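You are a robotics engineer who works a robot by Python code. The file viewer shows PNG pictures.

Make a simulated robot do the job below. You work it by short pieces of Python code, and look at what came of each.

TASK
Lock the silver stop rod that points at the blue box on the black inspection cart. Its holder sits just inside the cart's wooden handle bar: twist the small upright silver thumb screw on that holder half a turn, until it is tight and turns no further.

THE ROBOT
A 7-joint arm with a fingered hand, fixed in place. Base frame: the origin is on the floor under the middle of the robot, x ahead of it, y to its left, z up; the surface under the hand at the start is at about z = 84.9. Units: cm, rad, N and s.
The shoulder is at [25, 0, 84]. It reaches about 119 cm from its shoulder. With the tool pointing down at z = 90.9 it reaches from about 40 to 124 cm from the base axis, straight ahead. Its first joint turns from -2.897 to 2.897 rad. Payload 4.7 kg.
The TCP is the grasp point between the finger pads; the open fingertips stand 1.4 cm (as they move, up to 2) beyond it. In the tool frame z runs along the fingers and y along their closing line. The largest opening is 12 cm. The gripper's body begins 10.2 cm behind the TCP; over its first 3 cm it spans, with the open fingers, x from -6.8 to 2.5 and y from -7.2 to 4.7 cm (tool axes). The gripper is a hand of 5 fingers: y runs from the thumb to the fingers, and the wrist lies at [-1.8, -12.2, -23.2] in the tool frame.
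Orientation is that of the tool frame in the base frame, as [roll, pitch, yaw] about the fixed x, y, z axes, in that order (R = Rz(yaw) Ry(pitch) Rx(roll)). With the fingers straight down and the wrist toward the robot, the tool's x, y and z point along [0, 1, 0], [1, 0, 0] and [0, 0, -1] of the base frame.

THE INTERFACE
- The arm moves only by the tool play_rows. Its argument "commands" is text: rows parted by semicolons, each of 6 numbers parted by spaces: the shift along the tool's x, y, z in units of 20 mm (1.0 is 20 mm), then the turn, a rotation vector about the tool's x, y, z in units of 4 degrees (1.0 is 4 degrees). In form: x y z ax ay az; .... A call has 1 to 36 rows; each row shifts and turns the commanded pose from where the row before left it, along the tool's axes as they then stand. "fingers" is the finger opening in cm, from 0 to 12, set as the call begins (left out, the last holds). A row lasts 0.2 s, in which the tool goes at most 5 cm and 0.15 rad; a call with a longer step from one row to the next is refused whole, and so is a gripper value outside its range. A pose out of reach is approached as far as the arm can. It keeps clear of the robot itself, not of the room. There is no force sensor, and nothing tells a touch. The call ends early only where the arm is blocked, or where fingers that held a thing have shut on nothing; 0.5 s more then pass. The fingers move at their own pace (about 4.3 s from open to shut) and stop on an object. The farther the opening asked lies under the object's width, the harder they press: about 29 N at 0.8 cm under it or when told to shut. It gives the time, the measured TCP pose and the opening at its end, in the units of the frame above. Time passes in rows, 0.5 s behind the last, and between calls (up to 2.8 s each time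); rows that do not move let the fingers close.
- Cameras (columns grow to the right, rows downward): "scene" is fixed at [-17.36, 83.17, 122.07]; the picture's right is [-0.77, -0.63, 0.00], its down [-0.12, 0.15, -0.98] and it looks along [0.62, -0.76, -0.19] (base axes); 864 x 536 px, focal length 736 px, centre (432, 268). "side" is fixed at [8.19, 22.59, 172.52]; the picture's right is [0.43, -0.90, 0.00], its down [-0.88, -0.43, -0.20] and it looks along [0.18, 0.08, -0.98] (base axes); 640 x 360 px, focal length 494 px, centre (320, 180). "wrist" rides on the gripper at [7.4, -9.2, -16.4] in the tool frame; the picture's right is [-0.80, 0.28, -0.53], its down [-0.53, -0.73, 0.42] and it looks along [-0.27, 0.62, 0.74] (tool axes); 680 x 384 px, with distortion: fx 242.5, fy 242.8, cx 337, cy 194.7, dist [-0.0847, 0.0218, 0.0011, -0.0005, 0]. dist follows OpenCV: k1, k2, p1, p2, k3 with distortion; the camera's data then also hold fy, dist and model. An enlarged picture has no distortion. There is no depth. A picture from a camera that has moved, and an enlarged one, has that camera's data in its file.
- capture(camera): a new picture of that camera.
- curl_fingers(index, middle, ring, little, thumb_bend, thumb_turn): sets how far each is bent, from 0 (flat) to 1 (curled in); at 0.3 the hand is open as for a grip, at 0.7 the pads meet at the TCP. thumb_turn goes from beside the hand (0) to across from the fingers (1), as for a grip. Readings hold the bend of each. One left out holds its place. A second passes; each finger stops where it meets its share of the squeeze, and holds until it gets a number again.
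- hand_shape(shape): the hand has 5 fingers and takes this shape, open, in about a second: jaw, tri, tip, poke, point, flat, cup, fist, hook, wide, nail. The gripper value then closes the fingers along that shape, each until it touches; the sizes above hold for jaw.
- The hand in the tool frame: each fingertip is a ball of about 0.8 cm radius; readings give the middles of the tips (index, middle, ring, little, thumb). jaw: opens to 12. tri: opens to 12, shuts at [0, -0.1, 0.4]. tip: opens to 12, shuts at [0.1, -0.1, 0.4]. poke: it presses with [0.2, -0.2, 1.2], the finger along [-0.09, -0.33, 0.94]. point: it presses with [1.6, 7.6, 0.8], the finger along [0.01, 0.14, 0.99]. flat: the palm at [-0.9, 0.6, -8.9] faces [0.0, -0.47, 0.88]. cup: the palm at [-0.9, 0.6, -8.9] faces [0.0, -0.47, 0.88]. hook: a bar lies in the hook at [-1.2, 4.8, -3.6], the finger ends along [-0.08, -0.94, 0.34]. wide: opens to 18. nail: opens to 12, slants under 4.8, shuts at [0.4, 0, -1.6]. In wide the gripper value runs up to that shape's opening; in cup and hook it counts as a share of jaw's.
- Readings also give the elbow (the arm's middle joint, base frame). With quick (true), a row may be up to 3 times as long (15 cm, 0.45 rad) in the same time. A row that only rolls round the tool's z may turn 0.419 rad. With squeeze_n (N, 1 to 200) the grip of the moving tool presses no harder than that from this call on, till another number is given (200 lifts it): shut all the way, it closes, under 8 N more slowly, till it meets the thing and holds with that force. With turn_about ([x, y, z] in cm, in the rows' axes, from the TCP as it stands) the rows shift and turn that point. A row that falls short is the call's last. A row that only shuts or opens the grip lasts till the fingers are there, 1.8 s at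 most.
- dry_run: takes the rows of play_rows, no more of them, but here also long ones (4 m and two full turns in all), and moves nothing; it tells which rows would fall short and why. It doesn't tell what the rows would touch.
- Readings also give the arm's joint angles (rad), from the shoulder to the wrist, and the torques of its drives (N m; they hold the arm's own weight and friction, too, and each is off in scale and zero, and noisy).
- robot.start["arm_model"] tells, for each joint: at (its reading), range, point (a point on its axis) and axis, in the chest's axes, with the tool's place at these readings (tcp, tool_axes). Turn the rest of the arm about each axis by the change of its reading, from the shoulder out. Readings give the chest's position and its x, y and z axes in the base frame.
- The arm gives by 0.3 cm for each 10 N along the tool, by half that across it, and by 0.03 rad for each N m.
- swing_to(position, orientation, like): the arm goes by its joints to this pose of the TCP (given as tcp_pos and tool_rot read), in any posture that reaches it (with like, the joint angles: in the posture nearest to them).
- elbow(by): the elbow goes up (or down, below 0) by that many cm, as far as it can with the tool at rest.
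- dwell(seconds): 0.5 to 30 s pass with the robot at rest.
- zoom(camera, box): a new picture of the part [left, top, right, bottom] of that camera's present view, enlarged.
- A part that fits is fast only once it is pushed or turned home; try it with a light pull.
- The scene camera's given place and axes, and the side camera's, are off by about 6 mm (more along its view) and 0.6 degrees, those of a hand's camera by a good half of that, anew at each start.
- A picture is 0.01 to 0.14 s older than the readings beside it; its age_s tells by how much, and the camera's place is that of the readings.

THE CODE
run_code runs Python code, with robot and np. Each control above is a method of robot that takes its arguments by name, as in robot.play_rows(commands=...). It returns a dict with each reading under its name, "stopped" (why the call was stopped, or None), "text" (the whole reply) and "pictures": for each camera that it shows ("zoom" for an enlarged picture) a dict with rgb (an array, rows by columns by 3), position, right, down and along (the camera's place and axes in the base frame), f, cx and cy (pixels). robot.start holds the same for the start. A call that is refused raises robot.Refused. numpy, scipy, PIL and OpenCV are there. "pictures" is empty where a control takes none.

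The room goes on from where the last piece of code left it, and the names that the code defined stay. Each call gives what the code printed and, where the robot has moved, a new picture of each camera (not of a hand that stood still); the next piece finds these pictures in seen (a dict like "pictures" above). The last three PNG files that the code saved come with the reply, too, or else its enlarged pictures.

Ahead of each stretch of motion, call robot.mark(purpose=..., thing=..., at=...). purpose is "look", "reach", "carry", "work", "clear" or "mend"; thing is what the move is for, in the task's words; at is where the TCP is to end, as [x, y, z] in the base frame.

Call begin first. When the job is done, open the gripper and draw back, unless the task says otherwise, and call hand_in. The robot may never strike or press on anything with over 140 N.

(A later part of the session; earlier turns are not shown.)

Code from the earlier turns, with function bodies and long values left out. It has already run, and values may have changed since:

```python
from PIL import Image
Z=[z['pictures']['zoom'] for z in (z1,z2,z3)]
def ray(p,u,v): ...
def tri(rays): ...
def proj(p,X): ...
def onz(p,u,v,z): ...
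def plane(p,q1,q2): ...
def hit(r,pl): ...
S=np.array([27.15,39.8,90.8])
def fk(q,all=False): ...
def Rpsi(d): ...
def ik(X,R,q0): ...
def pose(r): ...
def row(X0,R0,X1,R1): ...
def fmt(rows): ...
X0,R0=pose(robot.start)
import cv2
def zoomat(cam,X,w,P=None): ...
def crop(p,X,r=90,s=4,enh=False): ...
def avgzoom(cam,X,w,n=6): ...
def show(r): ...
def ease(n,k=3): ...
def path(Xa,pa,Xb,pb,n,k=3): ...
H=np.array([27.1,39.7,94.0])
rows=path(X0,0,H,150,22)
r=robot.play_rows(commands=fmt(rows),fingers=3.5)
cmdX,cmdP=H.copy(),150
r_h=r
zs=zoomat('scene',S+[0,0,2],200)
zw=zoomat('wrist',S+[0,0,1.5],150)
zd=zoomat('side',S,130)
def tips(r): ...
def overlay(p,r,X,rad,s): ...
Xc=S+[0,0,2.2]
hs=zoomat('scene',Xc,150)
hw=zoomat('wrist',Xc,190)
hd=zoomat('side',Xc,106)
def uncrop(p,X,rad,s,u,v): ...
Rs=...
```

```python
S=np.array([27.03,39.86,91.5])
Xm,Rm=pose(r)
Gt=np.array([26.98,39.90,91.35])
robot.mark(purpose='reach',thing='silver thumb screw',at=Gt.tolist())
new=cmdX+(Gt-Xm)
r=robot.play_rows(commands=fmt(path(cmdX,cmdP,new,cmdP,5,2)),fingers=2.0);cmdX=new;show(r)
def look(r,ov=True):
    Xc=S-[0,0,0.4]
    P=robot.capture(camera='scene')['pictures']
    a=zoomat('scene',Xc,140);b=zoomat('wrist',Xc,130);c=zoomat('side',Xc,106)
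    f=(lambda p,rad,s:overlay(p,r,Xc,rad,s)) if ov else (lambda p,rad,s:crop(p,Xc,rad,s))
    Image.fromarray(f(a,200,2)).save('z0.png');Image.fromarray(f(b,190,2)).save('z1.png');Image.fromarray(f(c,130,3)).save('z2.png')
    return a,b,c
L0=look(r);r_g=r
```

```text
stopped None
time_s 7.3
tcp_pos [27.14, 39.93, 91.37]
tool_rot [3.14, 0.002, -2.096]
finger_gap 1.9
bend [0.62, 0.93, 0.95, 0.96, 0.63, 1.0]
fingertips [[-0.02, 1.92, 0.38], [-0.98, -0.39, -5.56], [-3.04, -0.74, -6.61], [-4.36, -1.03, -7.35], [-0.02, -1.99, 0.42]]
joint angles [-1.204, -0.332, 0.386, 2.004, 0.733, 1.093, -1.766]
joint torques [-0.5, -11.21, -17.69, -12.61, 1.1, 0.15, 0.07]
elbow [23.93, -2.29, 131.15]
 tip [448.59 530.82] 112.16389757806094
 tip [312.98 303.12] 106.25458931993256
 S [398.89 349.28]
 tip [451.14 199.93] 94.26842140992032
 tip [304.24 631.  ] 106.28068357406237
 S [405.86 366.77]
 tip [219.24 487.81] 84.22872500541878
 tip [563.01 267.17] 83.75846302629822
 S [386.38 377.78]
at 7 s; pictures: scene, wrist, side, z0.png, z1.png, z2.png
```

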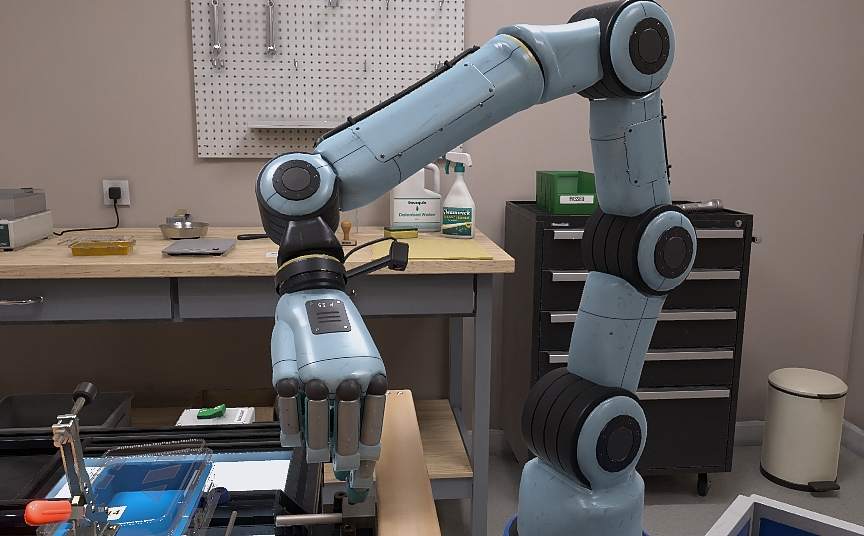

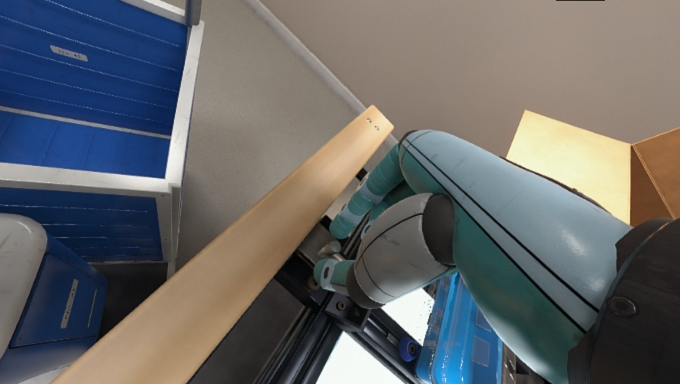

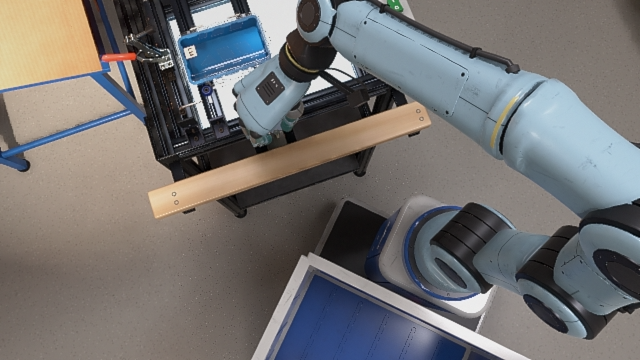

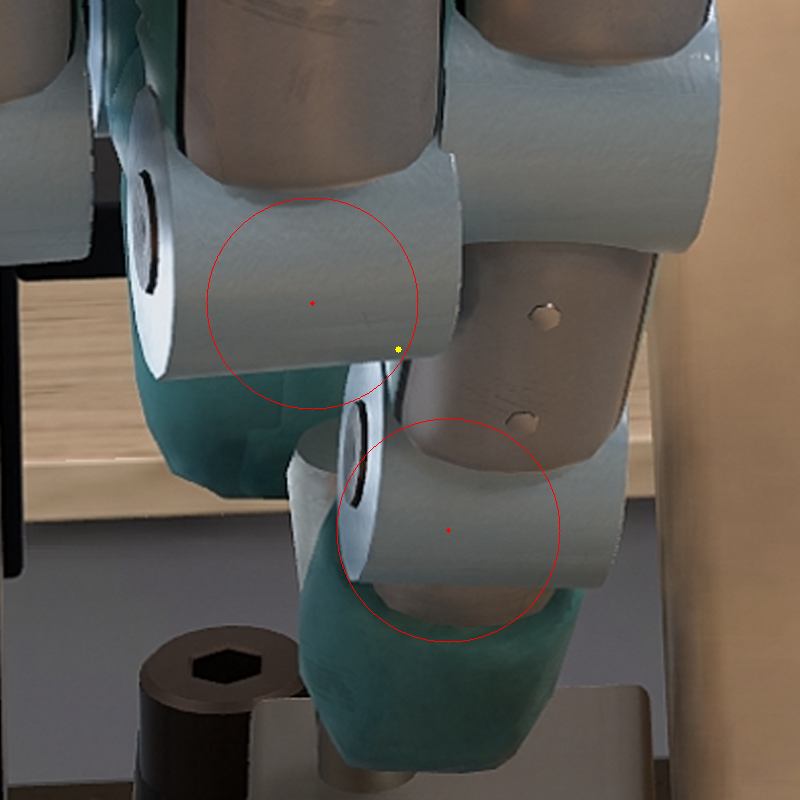

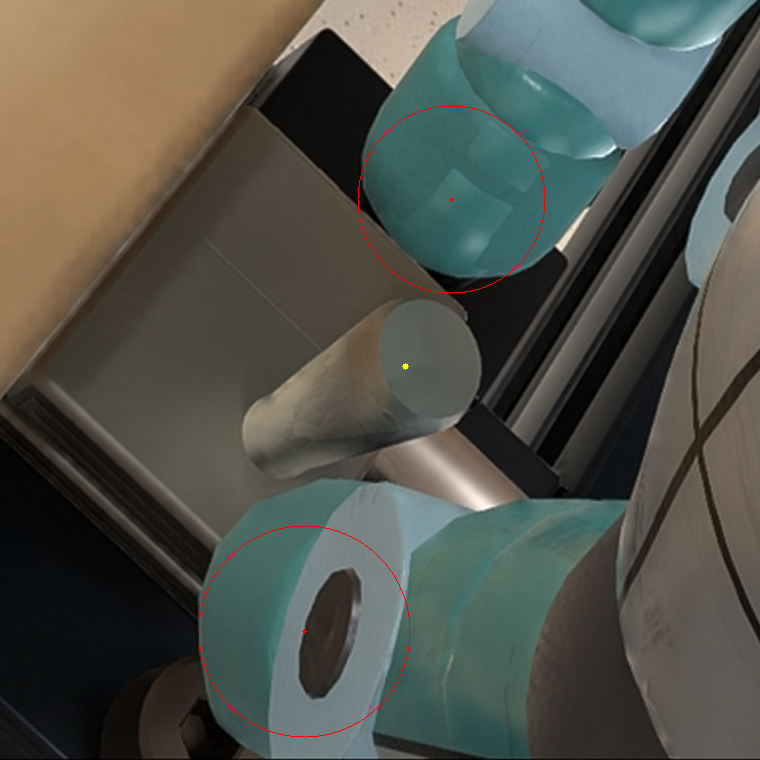

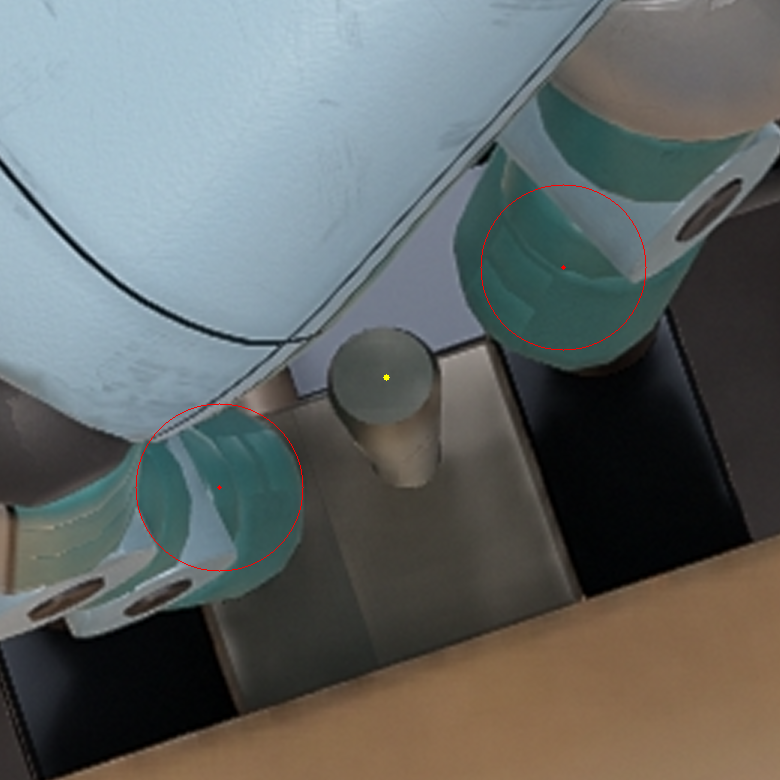

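```python
for i in range(3):
    c=robot.capture(camera='side');print(c.get('joint torques'),c.get('tcp_pos'),c['text'][:80])
robot.mark(purpose='reach',thing='silver thumb screw',at=Gt.tolist())
r=robot.play_rows(commands='0 0 0 0 0 0',fingers=0);show(r);r_c=r
L1=look(r)
```

```text
None None taken
None None taken
None None taken
stopped None
time_s 9.4
tcp_pos [27.03, 40.01, 91.27]
tool_rot [3.138, 0.002, -2.096]
finger_gap 0.45
bend [0.68, 1.0, 1.0, 1.0, 0.69, 1.0]
fingertips [[0.24, 1.04, 0.51], [-1.09, -0.3, -6.9], [-3.01, -0.58, -7.72], [-4.43, -0.61, -8.38], [0.07, -1.06, 0.35]]
joint angles [-1.203, -0.332, 0.387, 2.005, 0.735, 1.093, -1.768]
joint torques [-0.69, -11.9, -19.04, -13.7, 1.56, 0.26, 0.05]
elbow [23.93, -2.29, 131.15]
 tip [455.3  508.22] 110.77383505801458
 tip [358.61 366.54] 107.74735049570235
 S [398.89 349.28]
 tip [387.86 268.73] 95.98179130328286
 tip [337.38 499.29] 102.77068222500748
 S [406.01 366.32]
 tip [301.25 472.76] 83.96321712161439
 tip [474.41 334.75] 83.85621238301829
 S [386.38 377.78]
at 9 s; pictures: scene, wrist, side, z0.png, z1.png, z2.png
```

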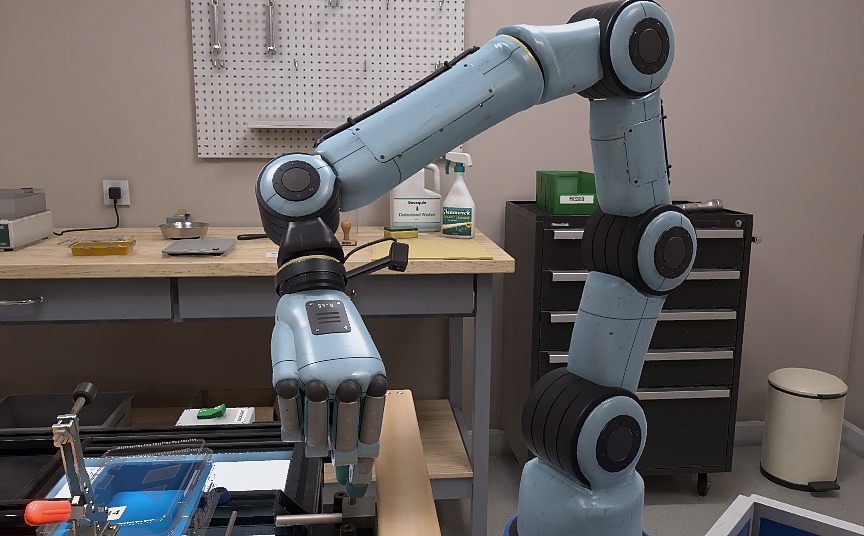

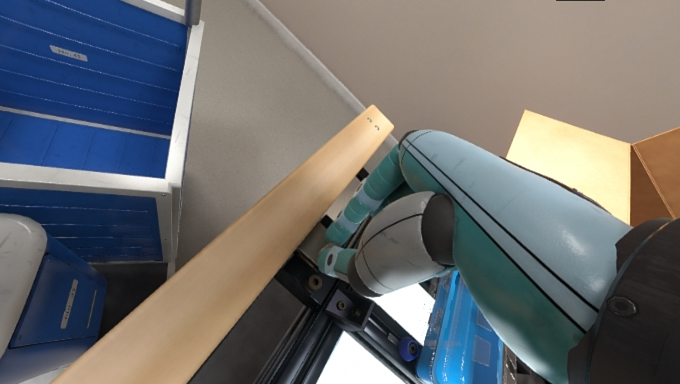

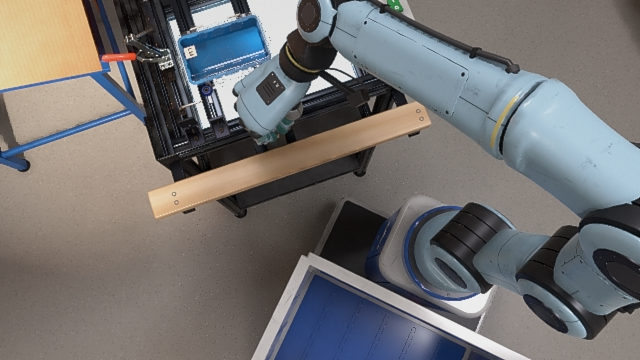

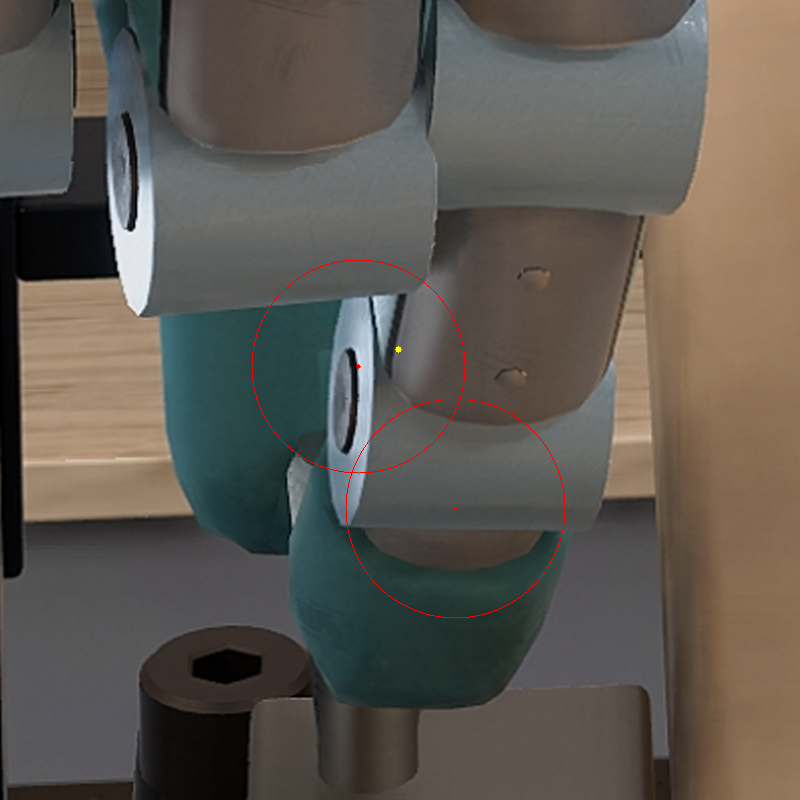

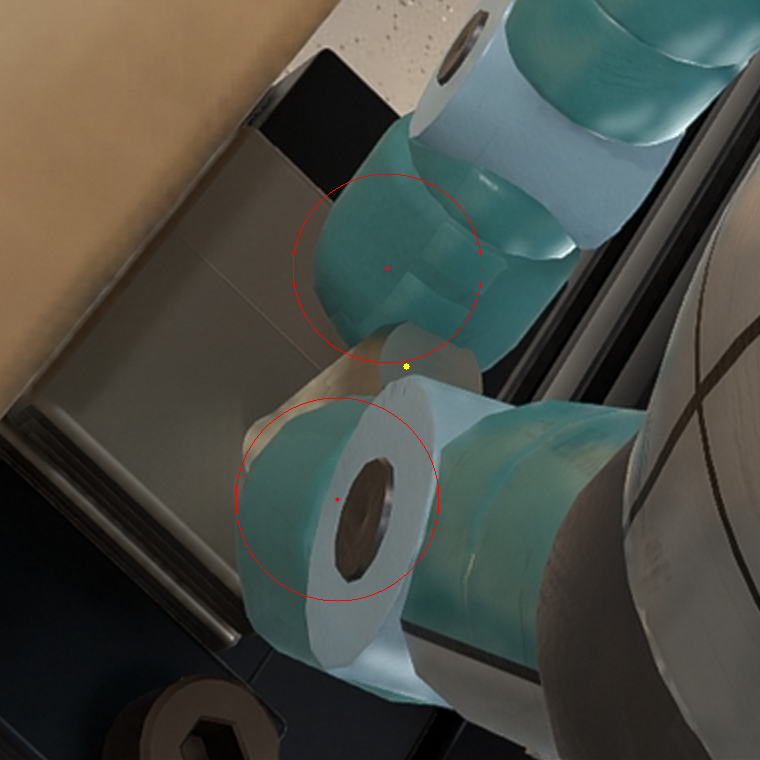

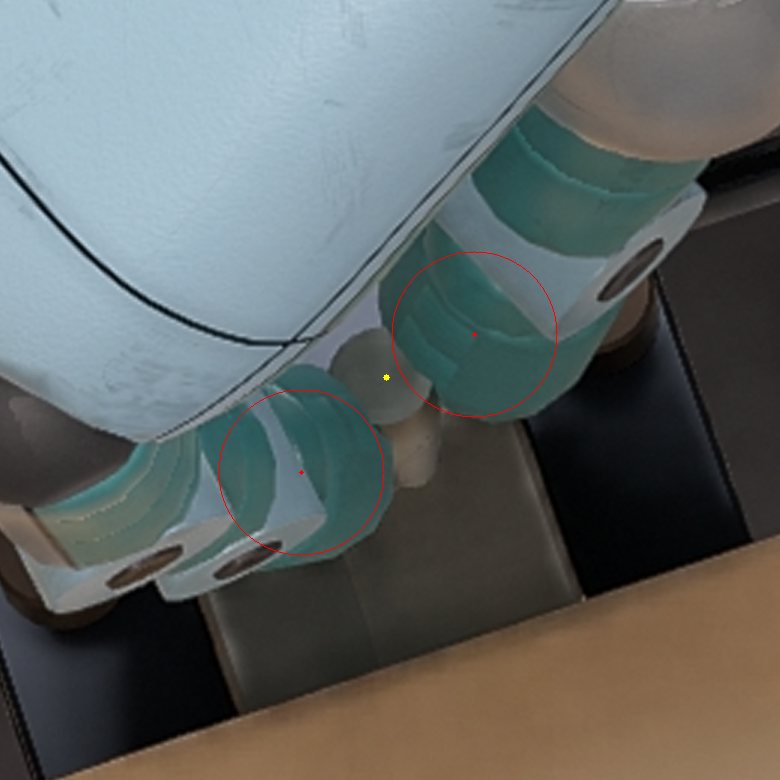

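```python
log=[(0,r_c)]
turned=0
def twist(deg,n,k=2,about=[0.1,0,0],shift=np.zeros(3)):
    global turned,cmdP,r
    s=np.diff(ease(n,k));rows=[];p=cmdP
    for w in s:
        rows.append(np.r_[Rpsi(p).T@(np.array(shift)*w)/2,0,0,deg*w/4]);p-=deg*w
    r=robot.play_rows(commands=fmt(rows),turn_about=about)
    turned+=deg;cmdP-=deg;log.append((turned,r));show(r)
    X,R=pose(r);print('psi',np.degrees(np.arctan2(R[1,1],R[0,1])),'cmd',cmdP,'mid',np.mean(tips(r),0),'fk',fk(r['joint angles'])[0])
print(fk(r_g['joint angles'])[0],fk(r_c['joint angles'])[0])
robot.mark(purpose='work',thing='silver thumb screw',at=[27.0,39.9,91.3])
twist(90,14)
L2=look(r)
```

```text
[27.18 39.93 91.45] [27.17 39.91 91.38]
stopped None
time_s 13.3
tcp_pos [27.05, 39.75, 91.31]
tool_rot [3.137, 0.002, 2.619]
finger_gap 0.44
bend [0.68, 1.0, 1.0, 1.0, 0.69, 1.0]
fingertips [[0.16, 1.07, 0.51], [-0.95, -0.32, -7.03], [-2.98, -0.55, -7.79], [-4.42, -0.58, -8.4], [0.07, -1.06, 0.35]]
joint angles [-1.66, -0.51, 0.321, 2.222, -0.618, 0.646, 1.028]
joint torques [-0.32, -8.18, -17.91, -15.24, -1.03, -0.54, -0.03]
elbow [26.23, -12.27, 130.0]
psi 60.058172827446874 cmd 60 mid [26.95 39.81 90.88] fk [27.2  39.77 91.38]
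 tip [272.27 465.24] 109.84121335156316
 tip [551.01 392.39] 108.53419104664773
 S [398.89 349.28]
 tip [387.13 282.01] 96.19560040246539
 tip [328.49 512.87] 103.23820223756537
 S [406.23 366.28]
 tip [328.21 321.85] 83.71710894168636
 tip [457.83 489.82] 84.19333468185054
 S [386.38 377.78]
at 13 s; pictures: scene, wrist, side, z0.png, z1.png, z2.png
```

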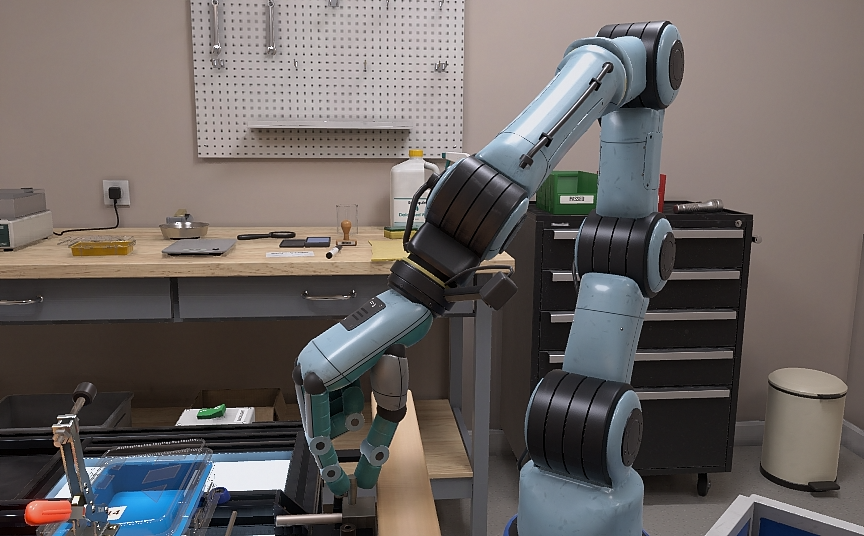

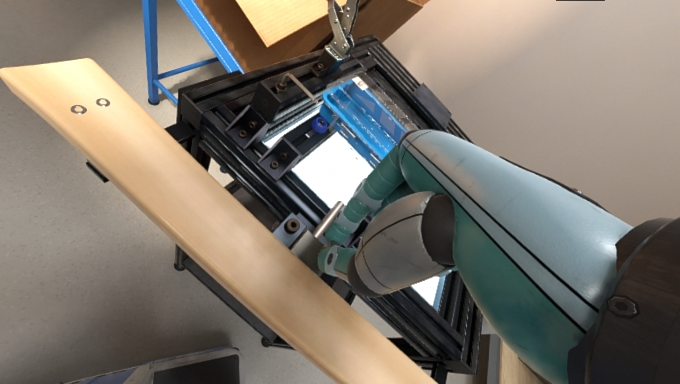

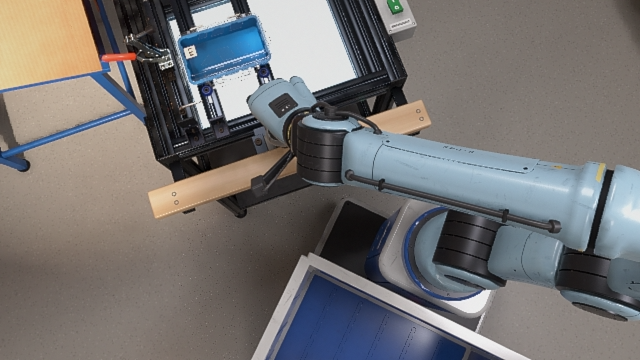

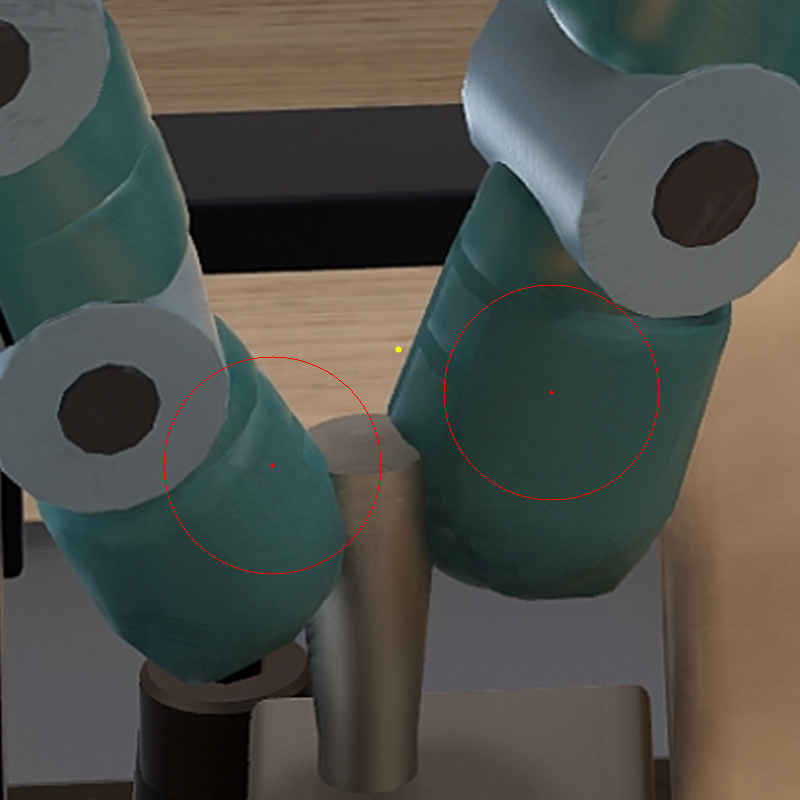

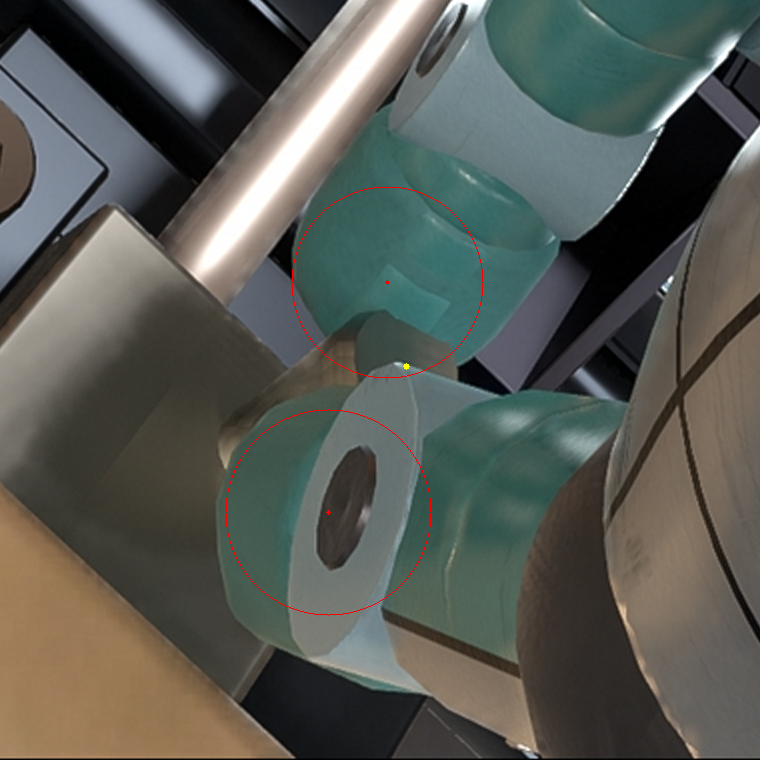

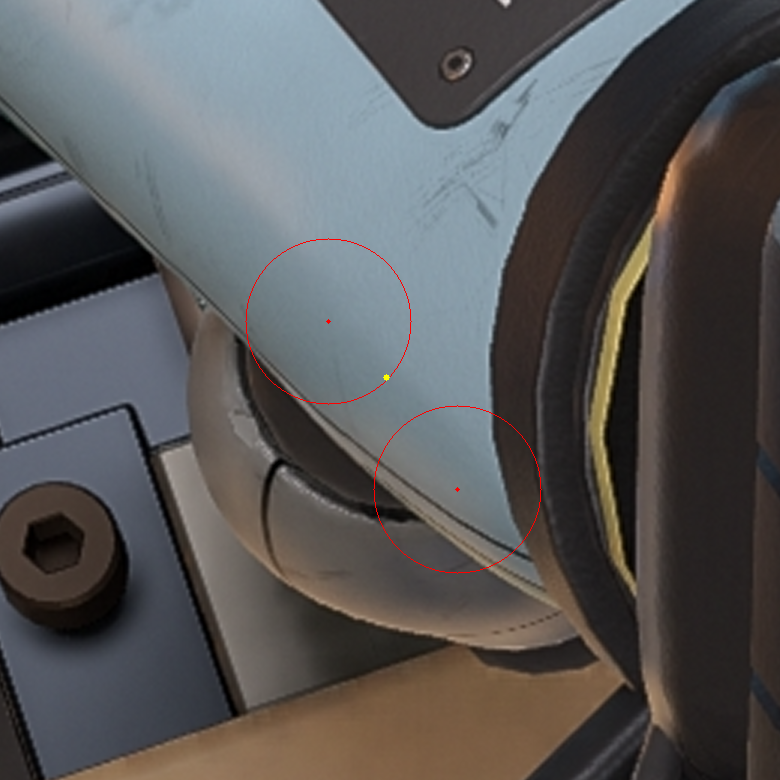

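```python
tex={}
def textures(key):
    a=avgzoom('scene',S-[0,0,0.7],140,8);b=avgzoom('wrist',S-[0,0,0.7],100,8);tex[key]=(a,b)
    Image.fromarray(np.hstack([crop(a,S-[0,0,1.8],110,3),crop(a,S-[0,0,1.8],110,3,True)])).save('z0.png')
    bb=dict(b);bb['rgb']=b['rgb']*1.6
    Image.fromarray(np.hstack([crop(bb,S-[0,0,0.9],85,4),crop(b,S-[0,0,0.9],85,4,True)])).save('z1.png')
textures(90)
```

```text
at 13 s; pictures: z0.png, z1.png
```

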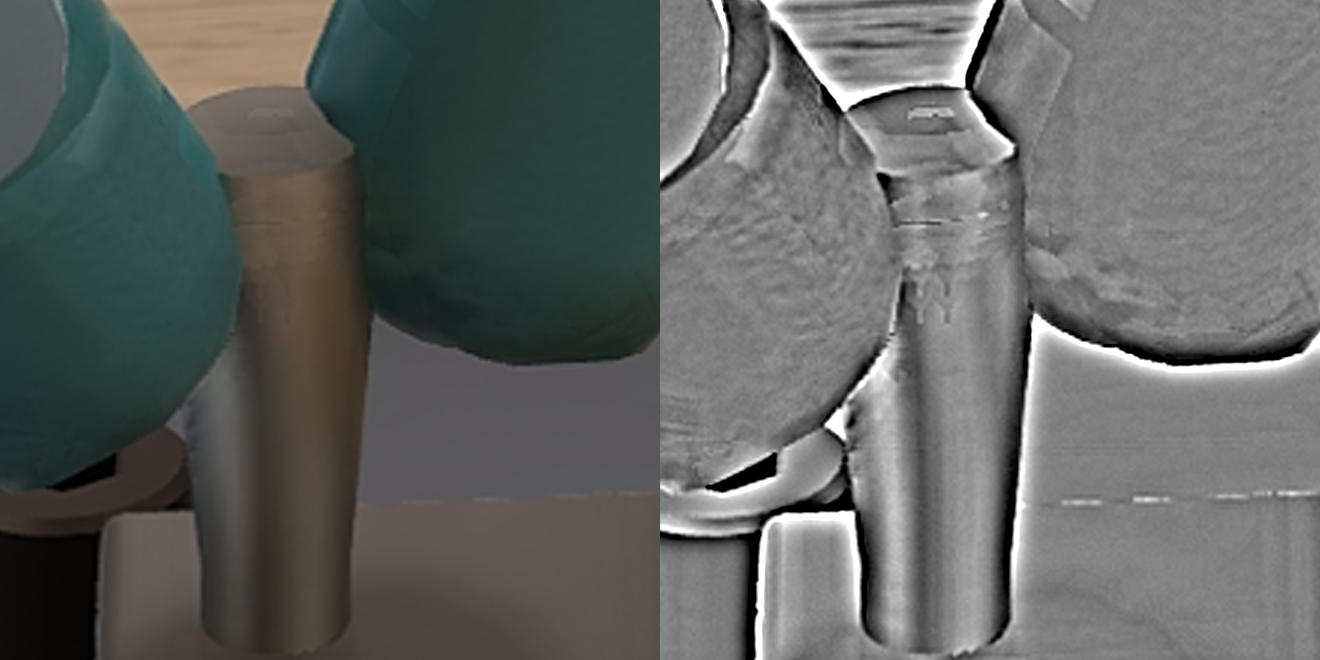

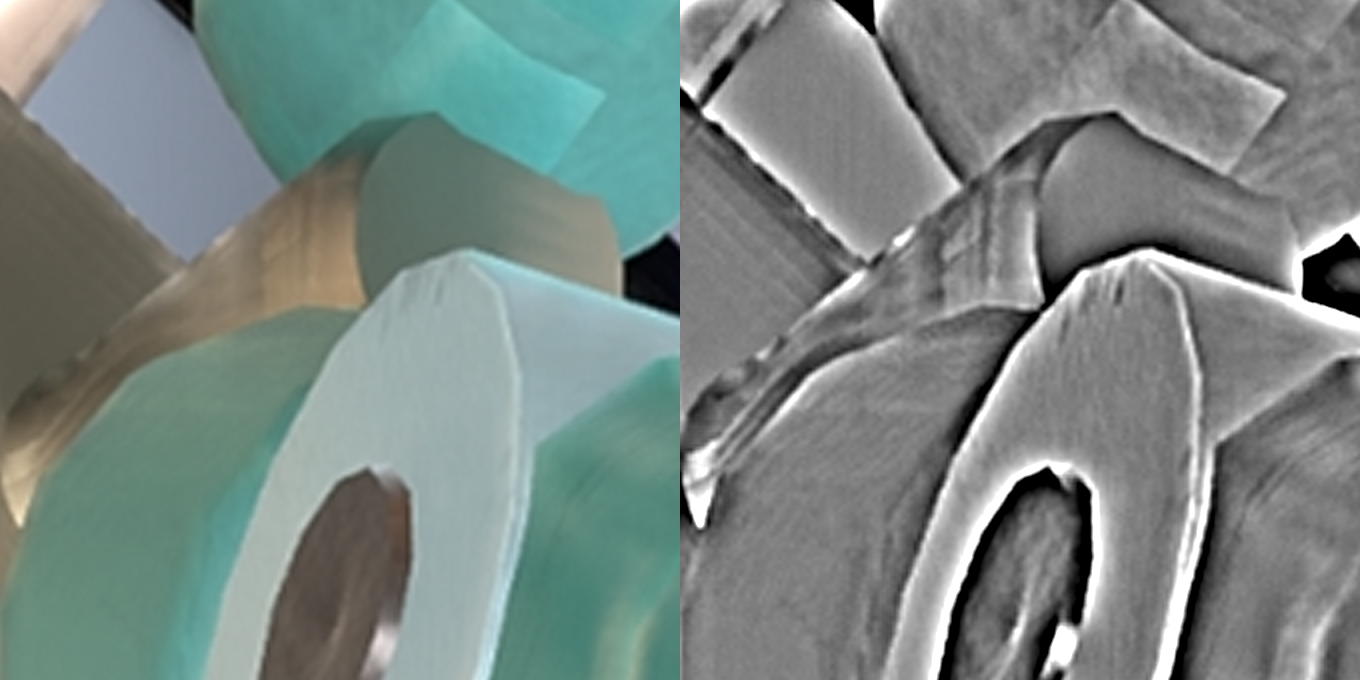

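```python
robot.mark(purpose='work',thing='silver thumb screw',at=[27.0,39.8,91.3])
twist(80,13)
textures(170)
```

```text
stopped None
time_s 16.5
tcp_pos [27.08, 39.81, 91.28]
tool_rot [3.14, -0.002, 1.219]
finger_gap 0.4
bend [0.68, 1.0, 1.0, 1.0, 0.69, 1.0]
fingertips [[0.15, 0.97, 0.48], [-0.95, -0.32, -7.03], [-2.98, -0.55, -7.79], [-4.42, -0.58, -8.4], [0.07, -1.06, 0.35]]
joint angles [-1.808, -0.211, 0.384, 1.887, -0.531, 1.489, 2.318]
joint torques [-0.29, -17.25, -20.82, -12.55, -1.38, 2.57, 0.03]
elbow [24.19, 3.23, 131.31]
psi -20.15662727824313 cmd -20 mid [27.08 39.93 90.87] fk [27.09 39.75 91.36]
at 16 s; pictures: scene, wrist, side, z0.png, z1.png
```

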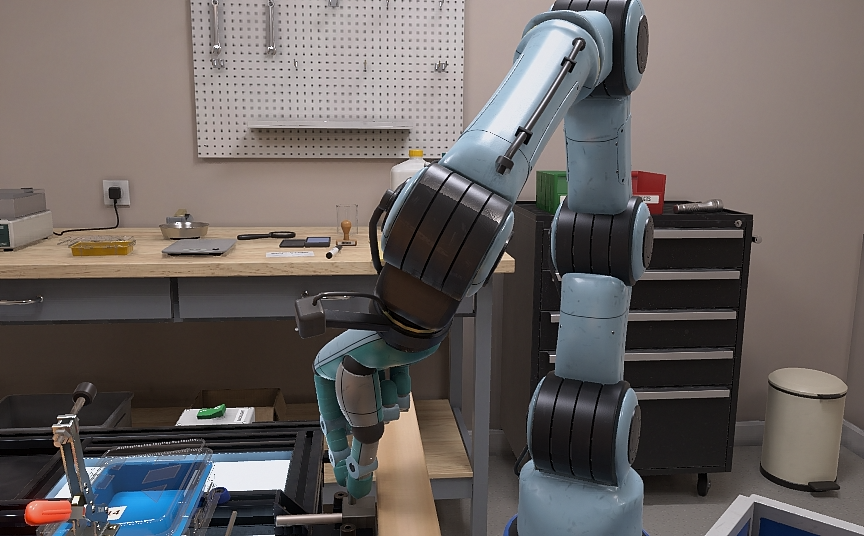

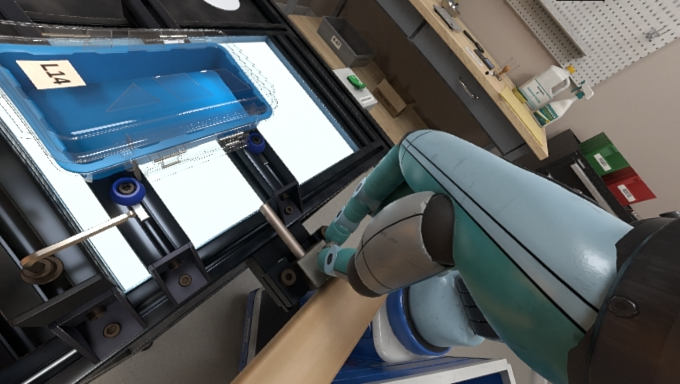

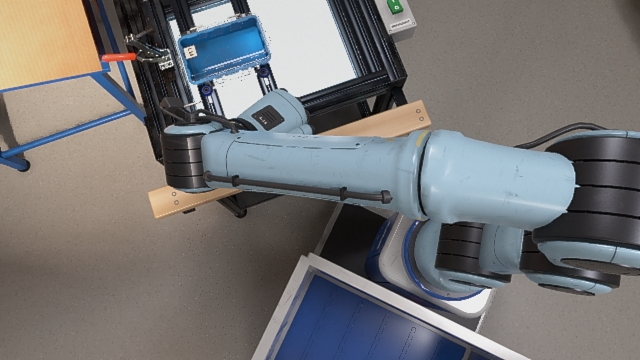

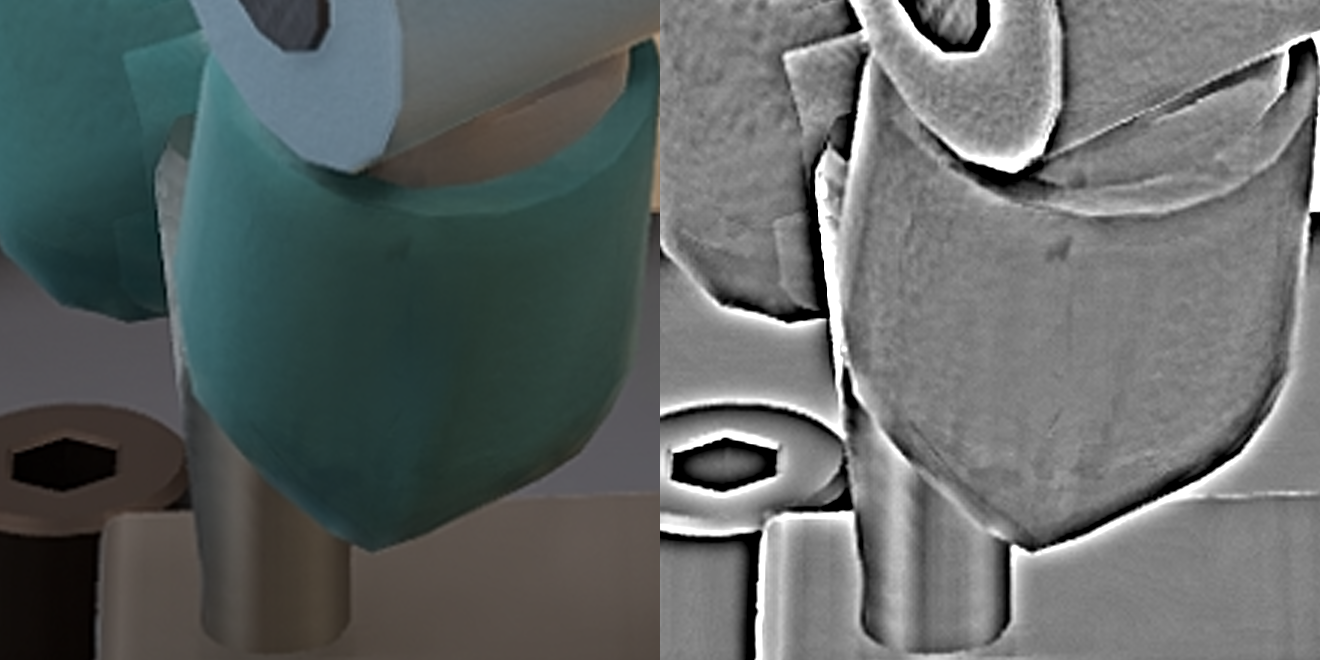

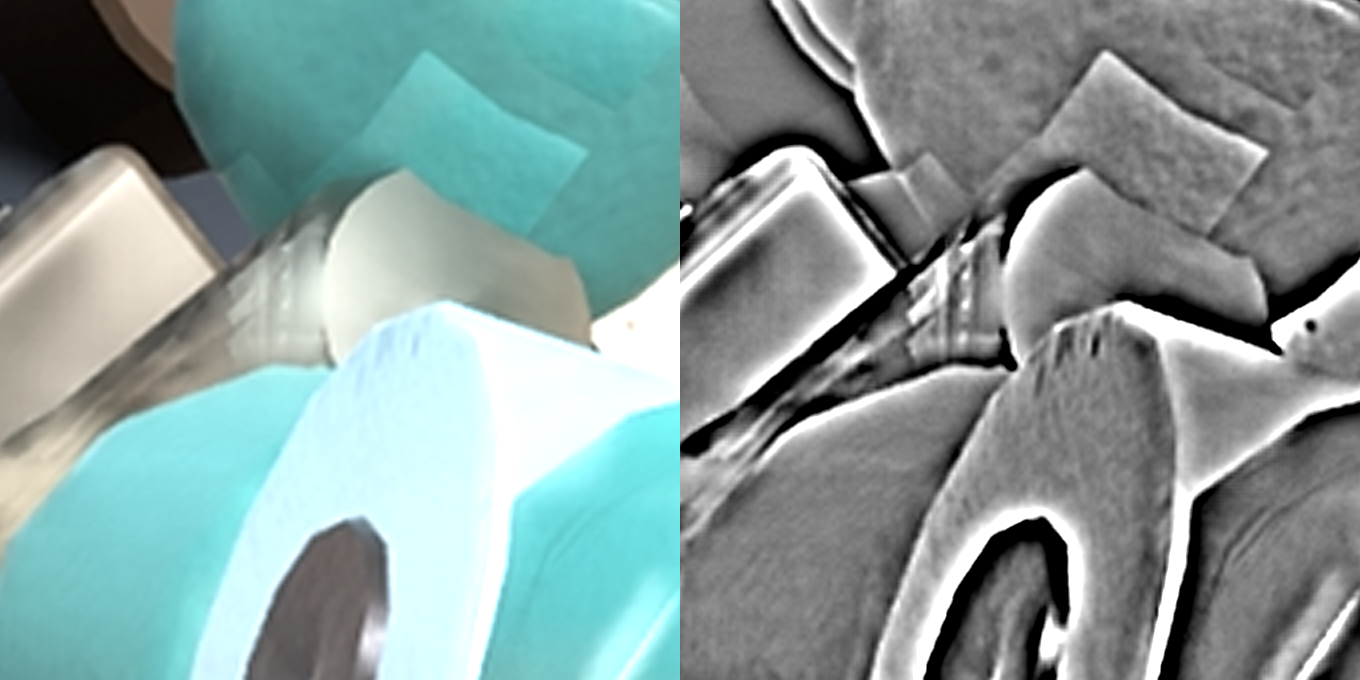

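```python
def jac(q):
    X,R,P,A=fk(q,True);Xp=X+R@[0.1,0,0.4]
    return np.cross(A,(Xp-P)/100),A
def gravreg(q):
    X,R,P,A=fk(q,True)
    pts=[(1,(P[1]+P[2])/2),(2,(P[2]+P[3])/2),(3,P[4]),(4,P[5]),(6,P[6]+A[6]*8)]
    Y=np.zeros((7,len(pts)))
    for k,(j,c) in enumerate(pts):
        for i in range(j+1): Y[i,k]=np.cross(A[i],(c-P[i])/100)[2]*9.81
    return Y
free=[robot.start,r_h,r_g]
Y=np.vstack([gravreg(f['joint angles']) for f in free]);t=np.concatenate([f['joint torques'] for f in free])
W=np.tile([1,1,1,1,4,4,10],3)
m=np.linalg.lstsq(Y*W[:,None],t*W,rcond=None)[0];print(m);print((t-Y@m).reshape(-1,7))
def load(rr):
    q=rr['joint angles'];res=np.array(rr['joint torques'])-gravreg(q)@m-[-0.4,0,0,0,0,0,0]
    Jv,A=jac(q);J=np.c_[Jv,-A[:,2]];w=np.array([1,1,1,1,4,4,15.])
    s=np.linalg.lstsq(J*w[:,None],res*w,rcond=None)[0]
    print('res',res,'F on env base',s[:3],'tool',pose(rr)[1].T@s[:3],'Tcw',round(s[3],3),'left',res-J@s)
for d,rr in log: print(d);load(rr)
print(jac(r['joint angles']))
```

```text
[-21.64  19.34  -4.78   3.26   1.56]
[[-0.49 -0.3  -0.32  0.63 -0.2  -0.15 -0.  ]
 [-0.42  0.19 -0.06 -0.26 -0.09 -0.01 -0.01]
 [-0.5  -0.02  0.18 -0.04 -0.11 -0.11  0.07]]
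0
res [-0.29 -0.7  -1.17 -1.14  0.35 -0.01  0.05] F on env base [-0.28  0.54  2.2 ] tool [-0.33  0.52 -2.2 ] Tcw 0.037 left [-0.21  0.1  -0.09 -0.1  -0.03 -0.    0.  ]
90
res [ 0.08 -4.92 -4.65 -1.6  -0.32  0.18 -0.03] F on env base [-0.35 -5.2   9.73] tool [-2.31 -4.64 -9.74] Tcw 0.027 left [ 0.09 -0.72 -0.39  1.43 -0.1  -0.12  0.01]
170
res [ 0.11 -1.98 -1.26 -0.98 -0.36  1.64  0.03] F on env base [ 1.12 -4.17  5.72] tool [-3.52  2.49 -5.73] Tcw 0.102 left [-0.52  0.51  0.49 -0.71 -0.04  0.08  0.  ]
(array([[ 0.4 , -0.02,  0.  ],
       [-0.02,  0.07, -0.38],
       [ 0.04, -0.16, -0.43],
       [ 0.09, -0.39, -0.35],
       [-0.21, -0.11, -0.1 ],
       [ 0.09, -0.24,  0.07],
       [ 0.03,  0.04,  0.01]]), array([[ 0.  ,  0.  , -1.  ],
       [-0.97, -0.23, -0.  ],
       [-0.97, -0.23, -0.  ],
       [-0.97, -0.23, -0.  ],
       [-0.21,  0.86, -0.47],
       [-0.78, -0.43, -0.45],
       [ 0.57, -0.2 , -0.8 ]]))
at 16 s; pictures: none, as the robot has not moved
```

```python
robot.mark(purpose='work',thing='silver thumb screw',at=[27.05,39.85,91.3])
twist(24,7,about=[0.05,0,0],shift=[0,0.04,0]);load(r)
textures(194)
```

```text
stopped None
time_s 18.4
tcp_pos [27.06, 39.83, 91.27]
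tool_rot [-3.141, -0.001, 0.803]
finger_gap 0.42
bend [0.69, 1.0, 1.0, 1.0, 0.69, 1.0]
fingertips [[0.22, 1.02, 0.44], [-0.95, -0.32, -7.03], [-2.98, -0.55, -7.79], [-4.42, -0.58, -8.4], [-0.09, -1.11, 0.31]]
joint angles [-1.74, -0.122, 0.377, 1.792, -0.365, 1.632, 2.587]
joint torques [0.3, -20.3, -21.32, -12.0, -0.93, 2.35, 0.02]
elbow [23.95, 7.46, 130.61]
psi -43.99145509444716 cmd -44 mid [27.07 39.91 90.9 ] fk [27.08 39.82 91.4 ]
res [ 0.7  -1.71 -0.23 -0.69 -0.21  1.18  0.02] F on env base [ 0.85 -3.1   3.61] tool [-1.63  2.76 -3.61] Tcw 0.016 left [ 0.28 -0.07  0.73 -0.81  0.02  0.04 -0.  ]
at 18 s; pictures: scene, wrist, side, z0.png, z1.png
```

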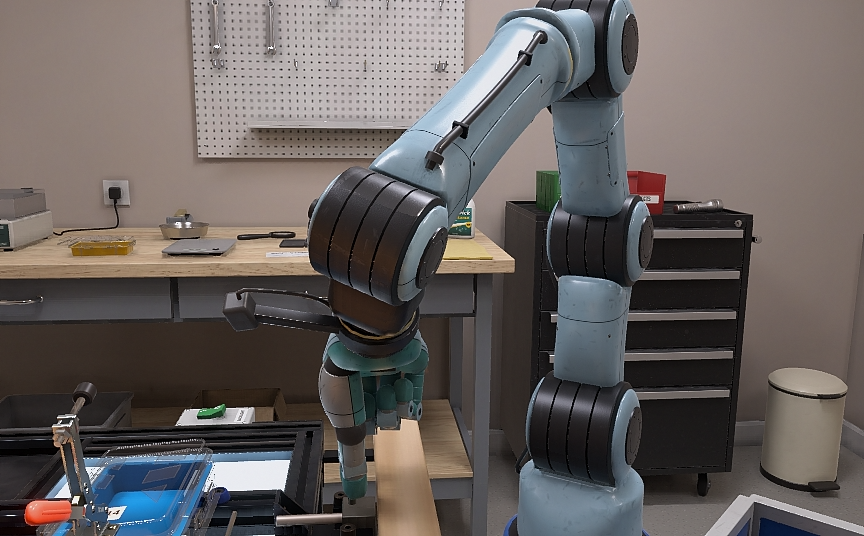

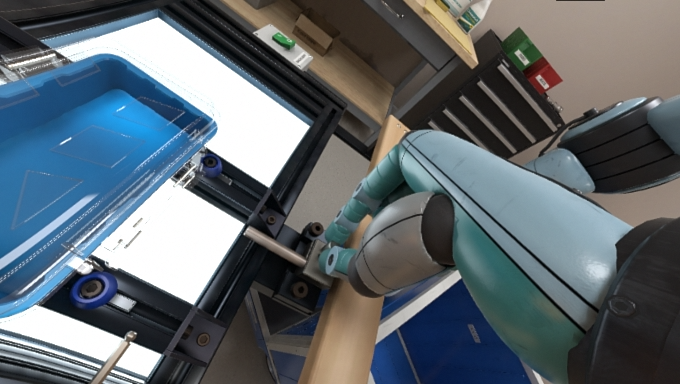

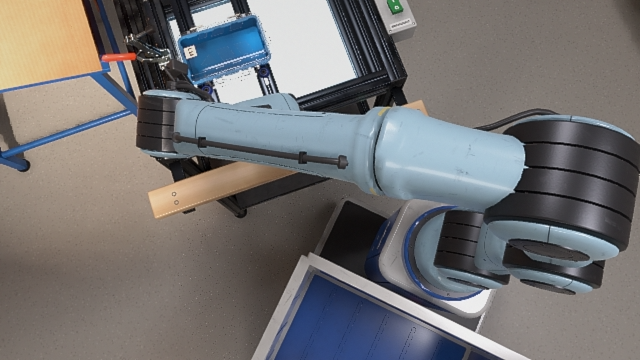

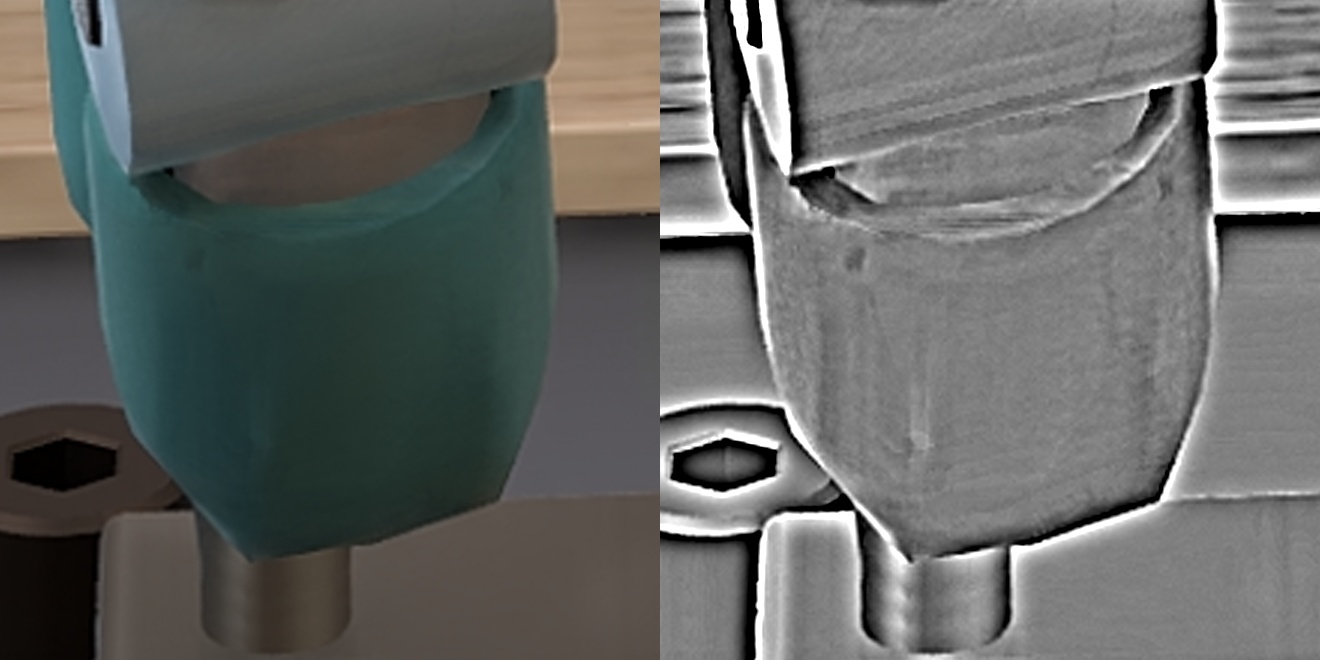

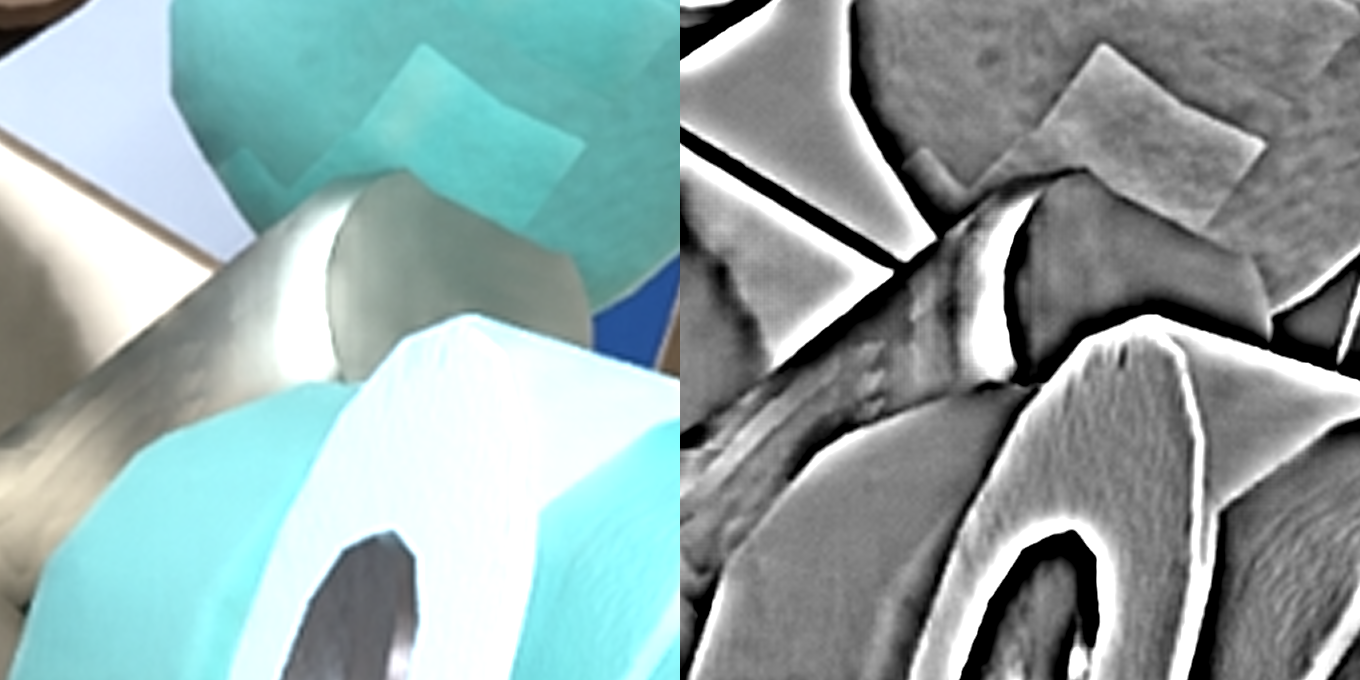

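```python
robot.mark(purpose='work',thing='silver thumb screw',at=[27.05,39.85,91.3])
twist(14,5,about=[0.05,0,0]);load(r)
textures(208)
def foot(p):
    u,v=proj(p,S-[0,0,2.95]);u-=16;s=8;Mx=np.array([[s,0,s*(32-u)],[0,s,s*(30-v)]])
    im=cv2.warpAffine(p['rgb'].astype(np.float32),Mx,(64*s,80*s),flags=cv2.INTER_CUBIC)
    g=im.mean(2);g=128+14*(g-cv2.GaussianBlur(g,(0,0),sigmaX=2,sigmaY=24))
    return np.clip(np.vstack([im*2,np.dstack([g]*3)]),0,255).astype(np.uint8)
Image.fromarray(np.hstack([foot(tex[k][0]) for k in (170,194,208)])).save('z2.png')
```

```text
stopped None
time_s 19.9
tcp_pos [27.06, 39.82, 91.27]
tool_rot [3.141, 0.001, 0.558]
finger_gap 0.42
bend [0.69, 1.0, 1.0, 1.0, 0.69, 1.0]
fingertips [[0.22, 1.02, 0.44], [-0.95, -0.32, -7.03], [-2.98, -0.55, -7.79], [-4.42, -0.58, -8.4], [-0.14, -1.09, 0.21]]
joint angles [-1.693, -0.08, 0.372, 1.751, -0.26, 1.693, 2.752]
joint torques [0.52, -20.87, -21.62, -11.43, -0.72, 2.89, 0.13]
elbow [24.1, 9.04, 130.42]
psi -58.02892107515233 cmd -58 mid [27.08 39.87 90.94] fk [27.06 39.75 91.3 ]
res [ 0.92 -0.75  0.14 -0.24 -0.2   1.61  0.13] F on env base [ 1.42 -4.6   3.01] tool [-1.23  4.66 -3.01] Tcw 0.105 left [ 0.15  0.76  0.56 -1.2   0.01  0.11 -0.  ]
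at 20 s; pictures: scene, wrist, side, z0.png, z1.png, z2.png
```

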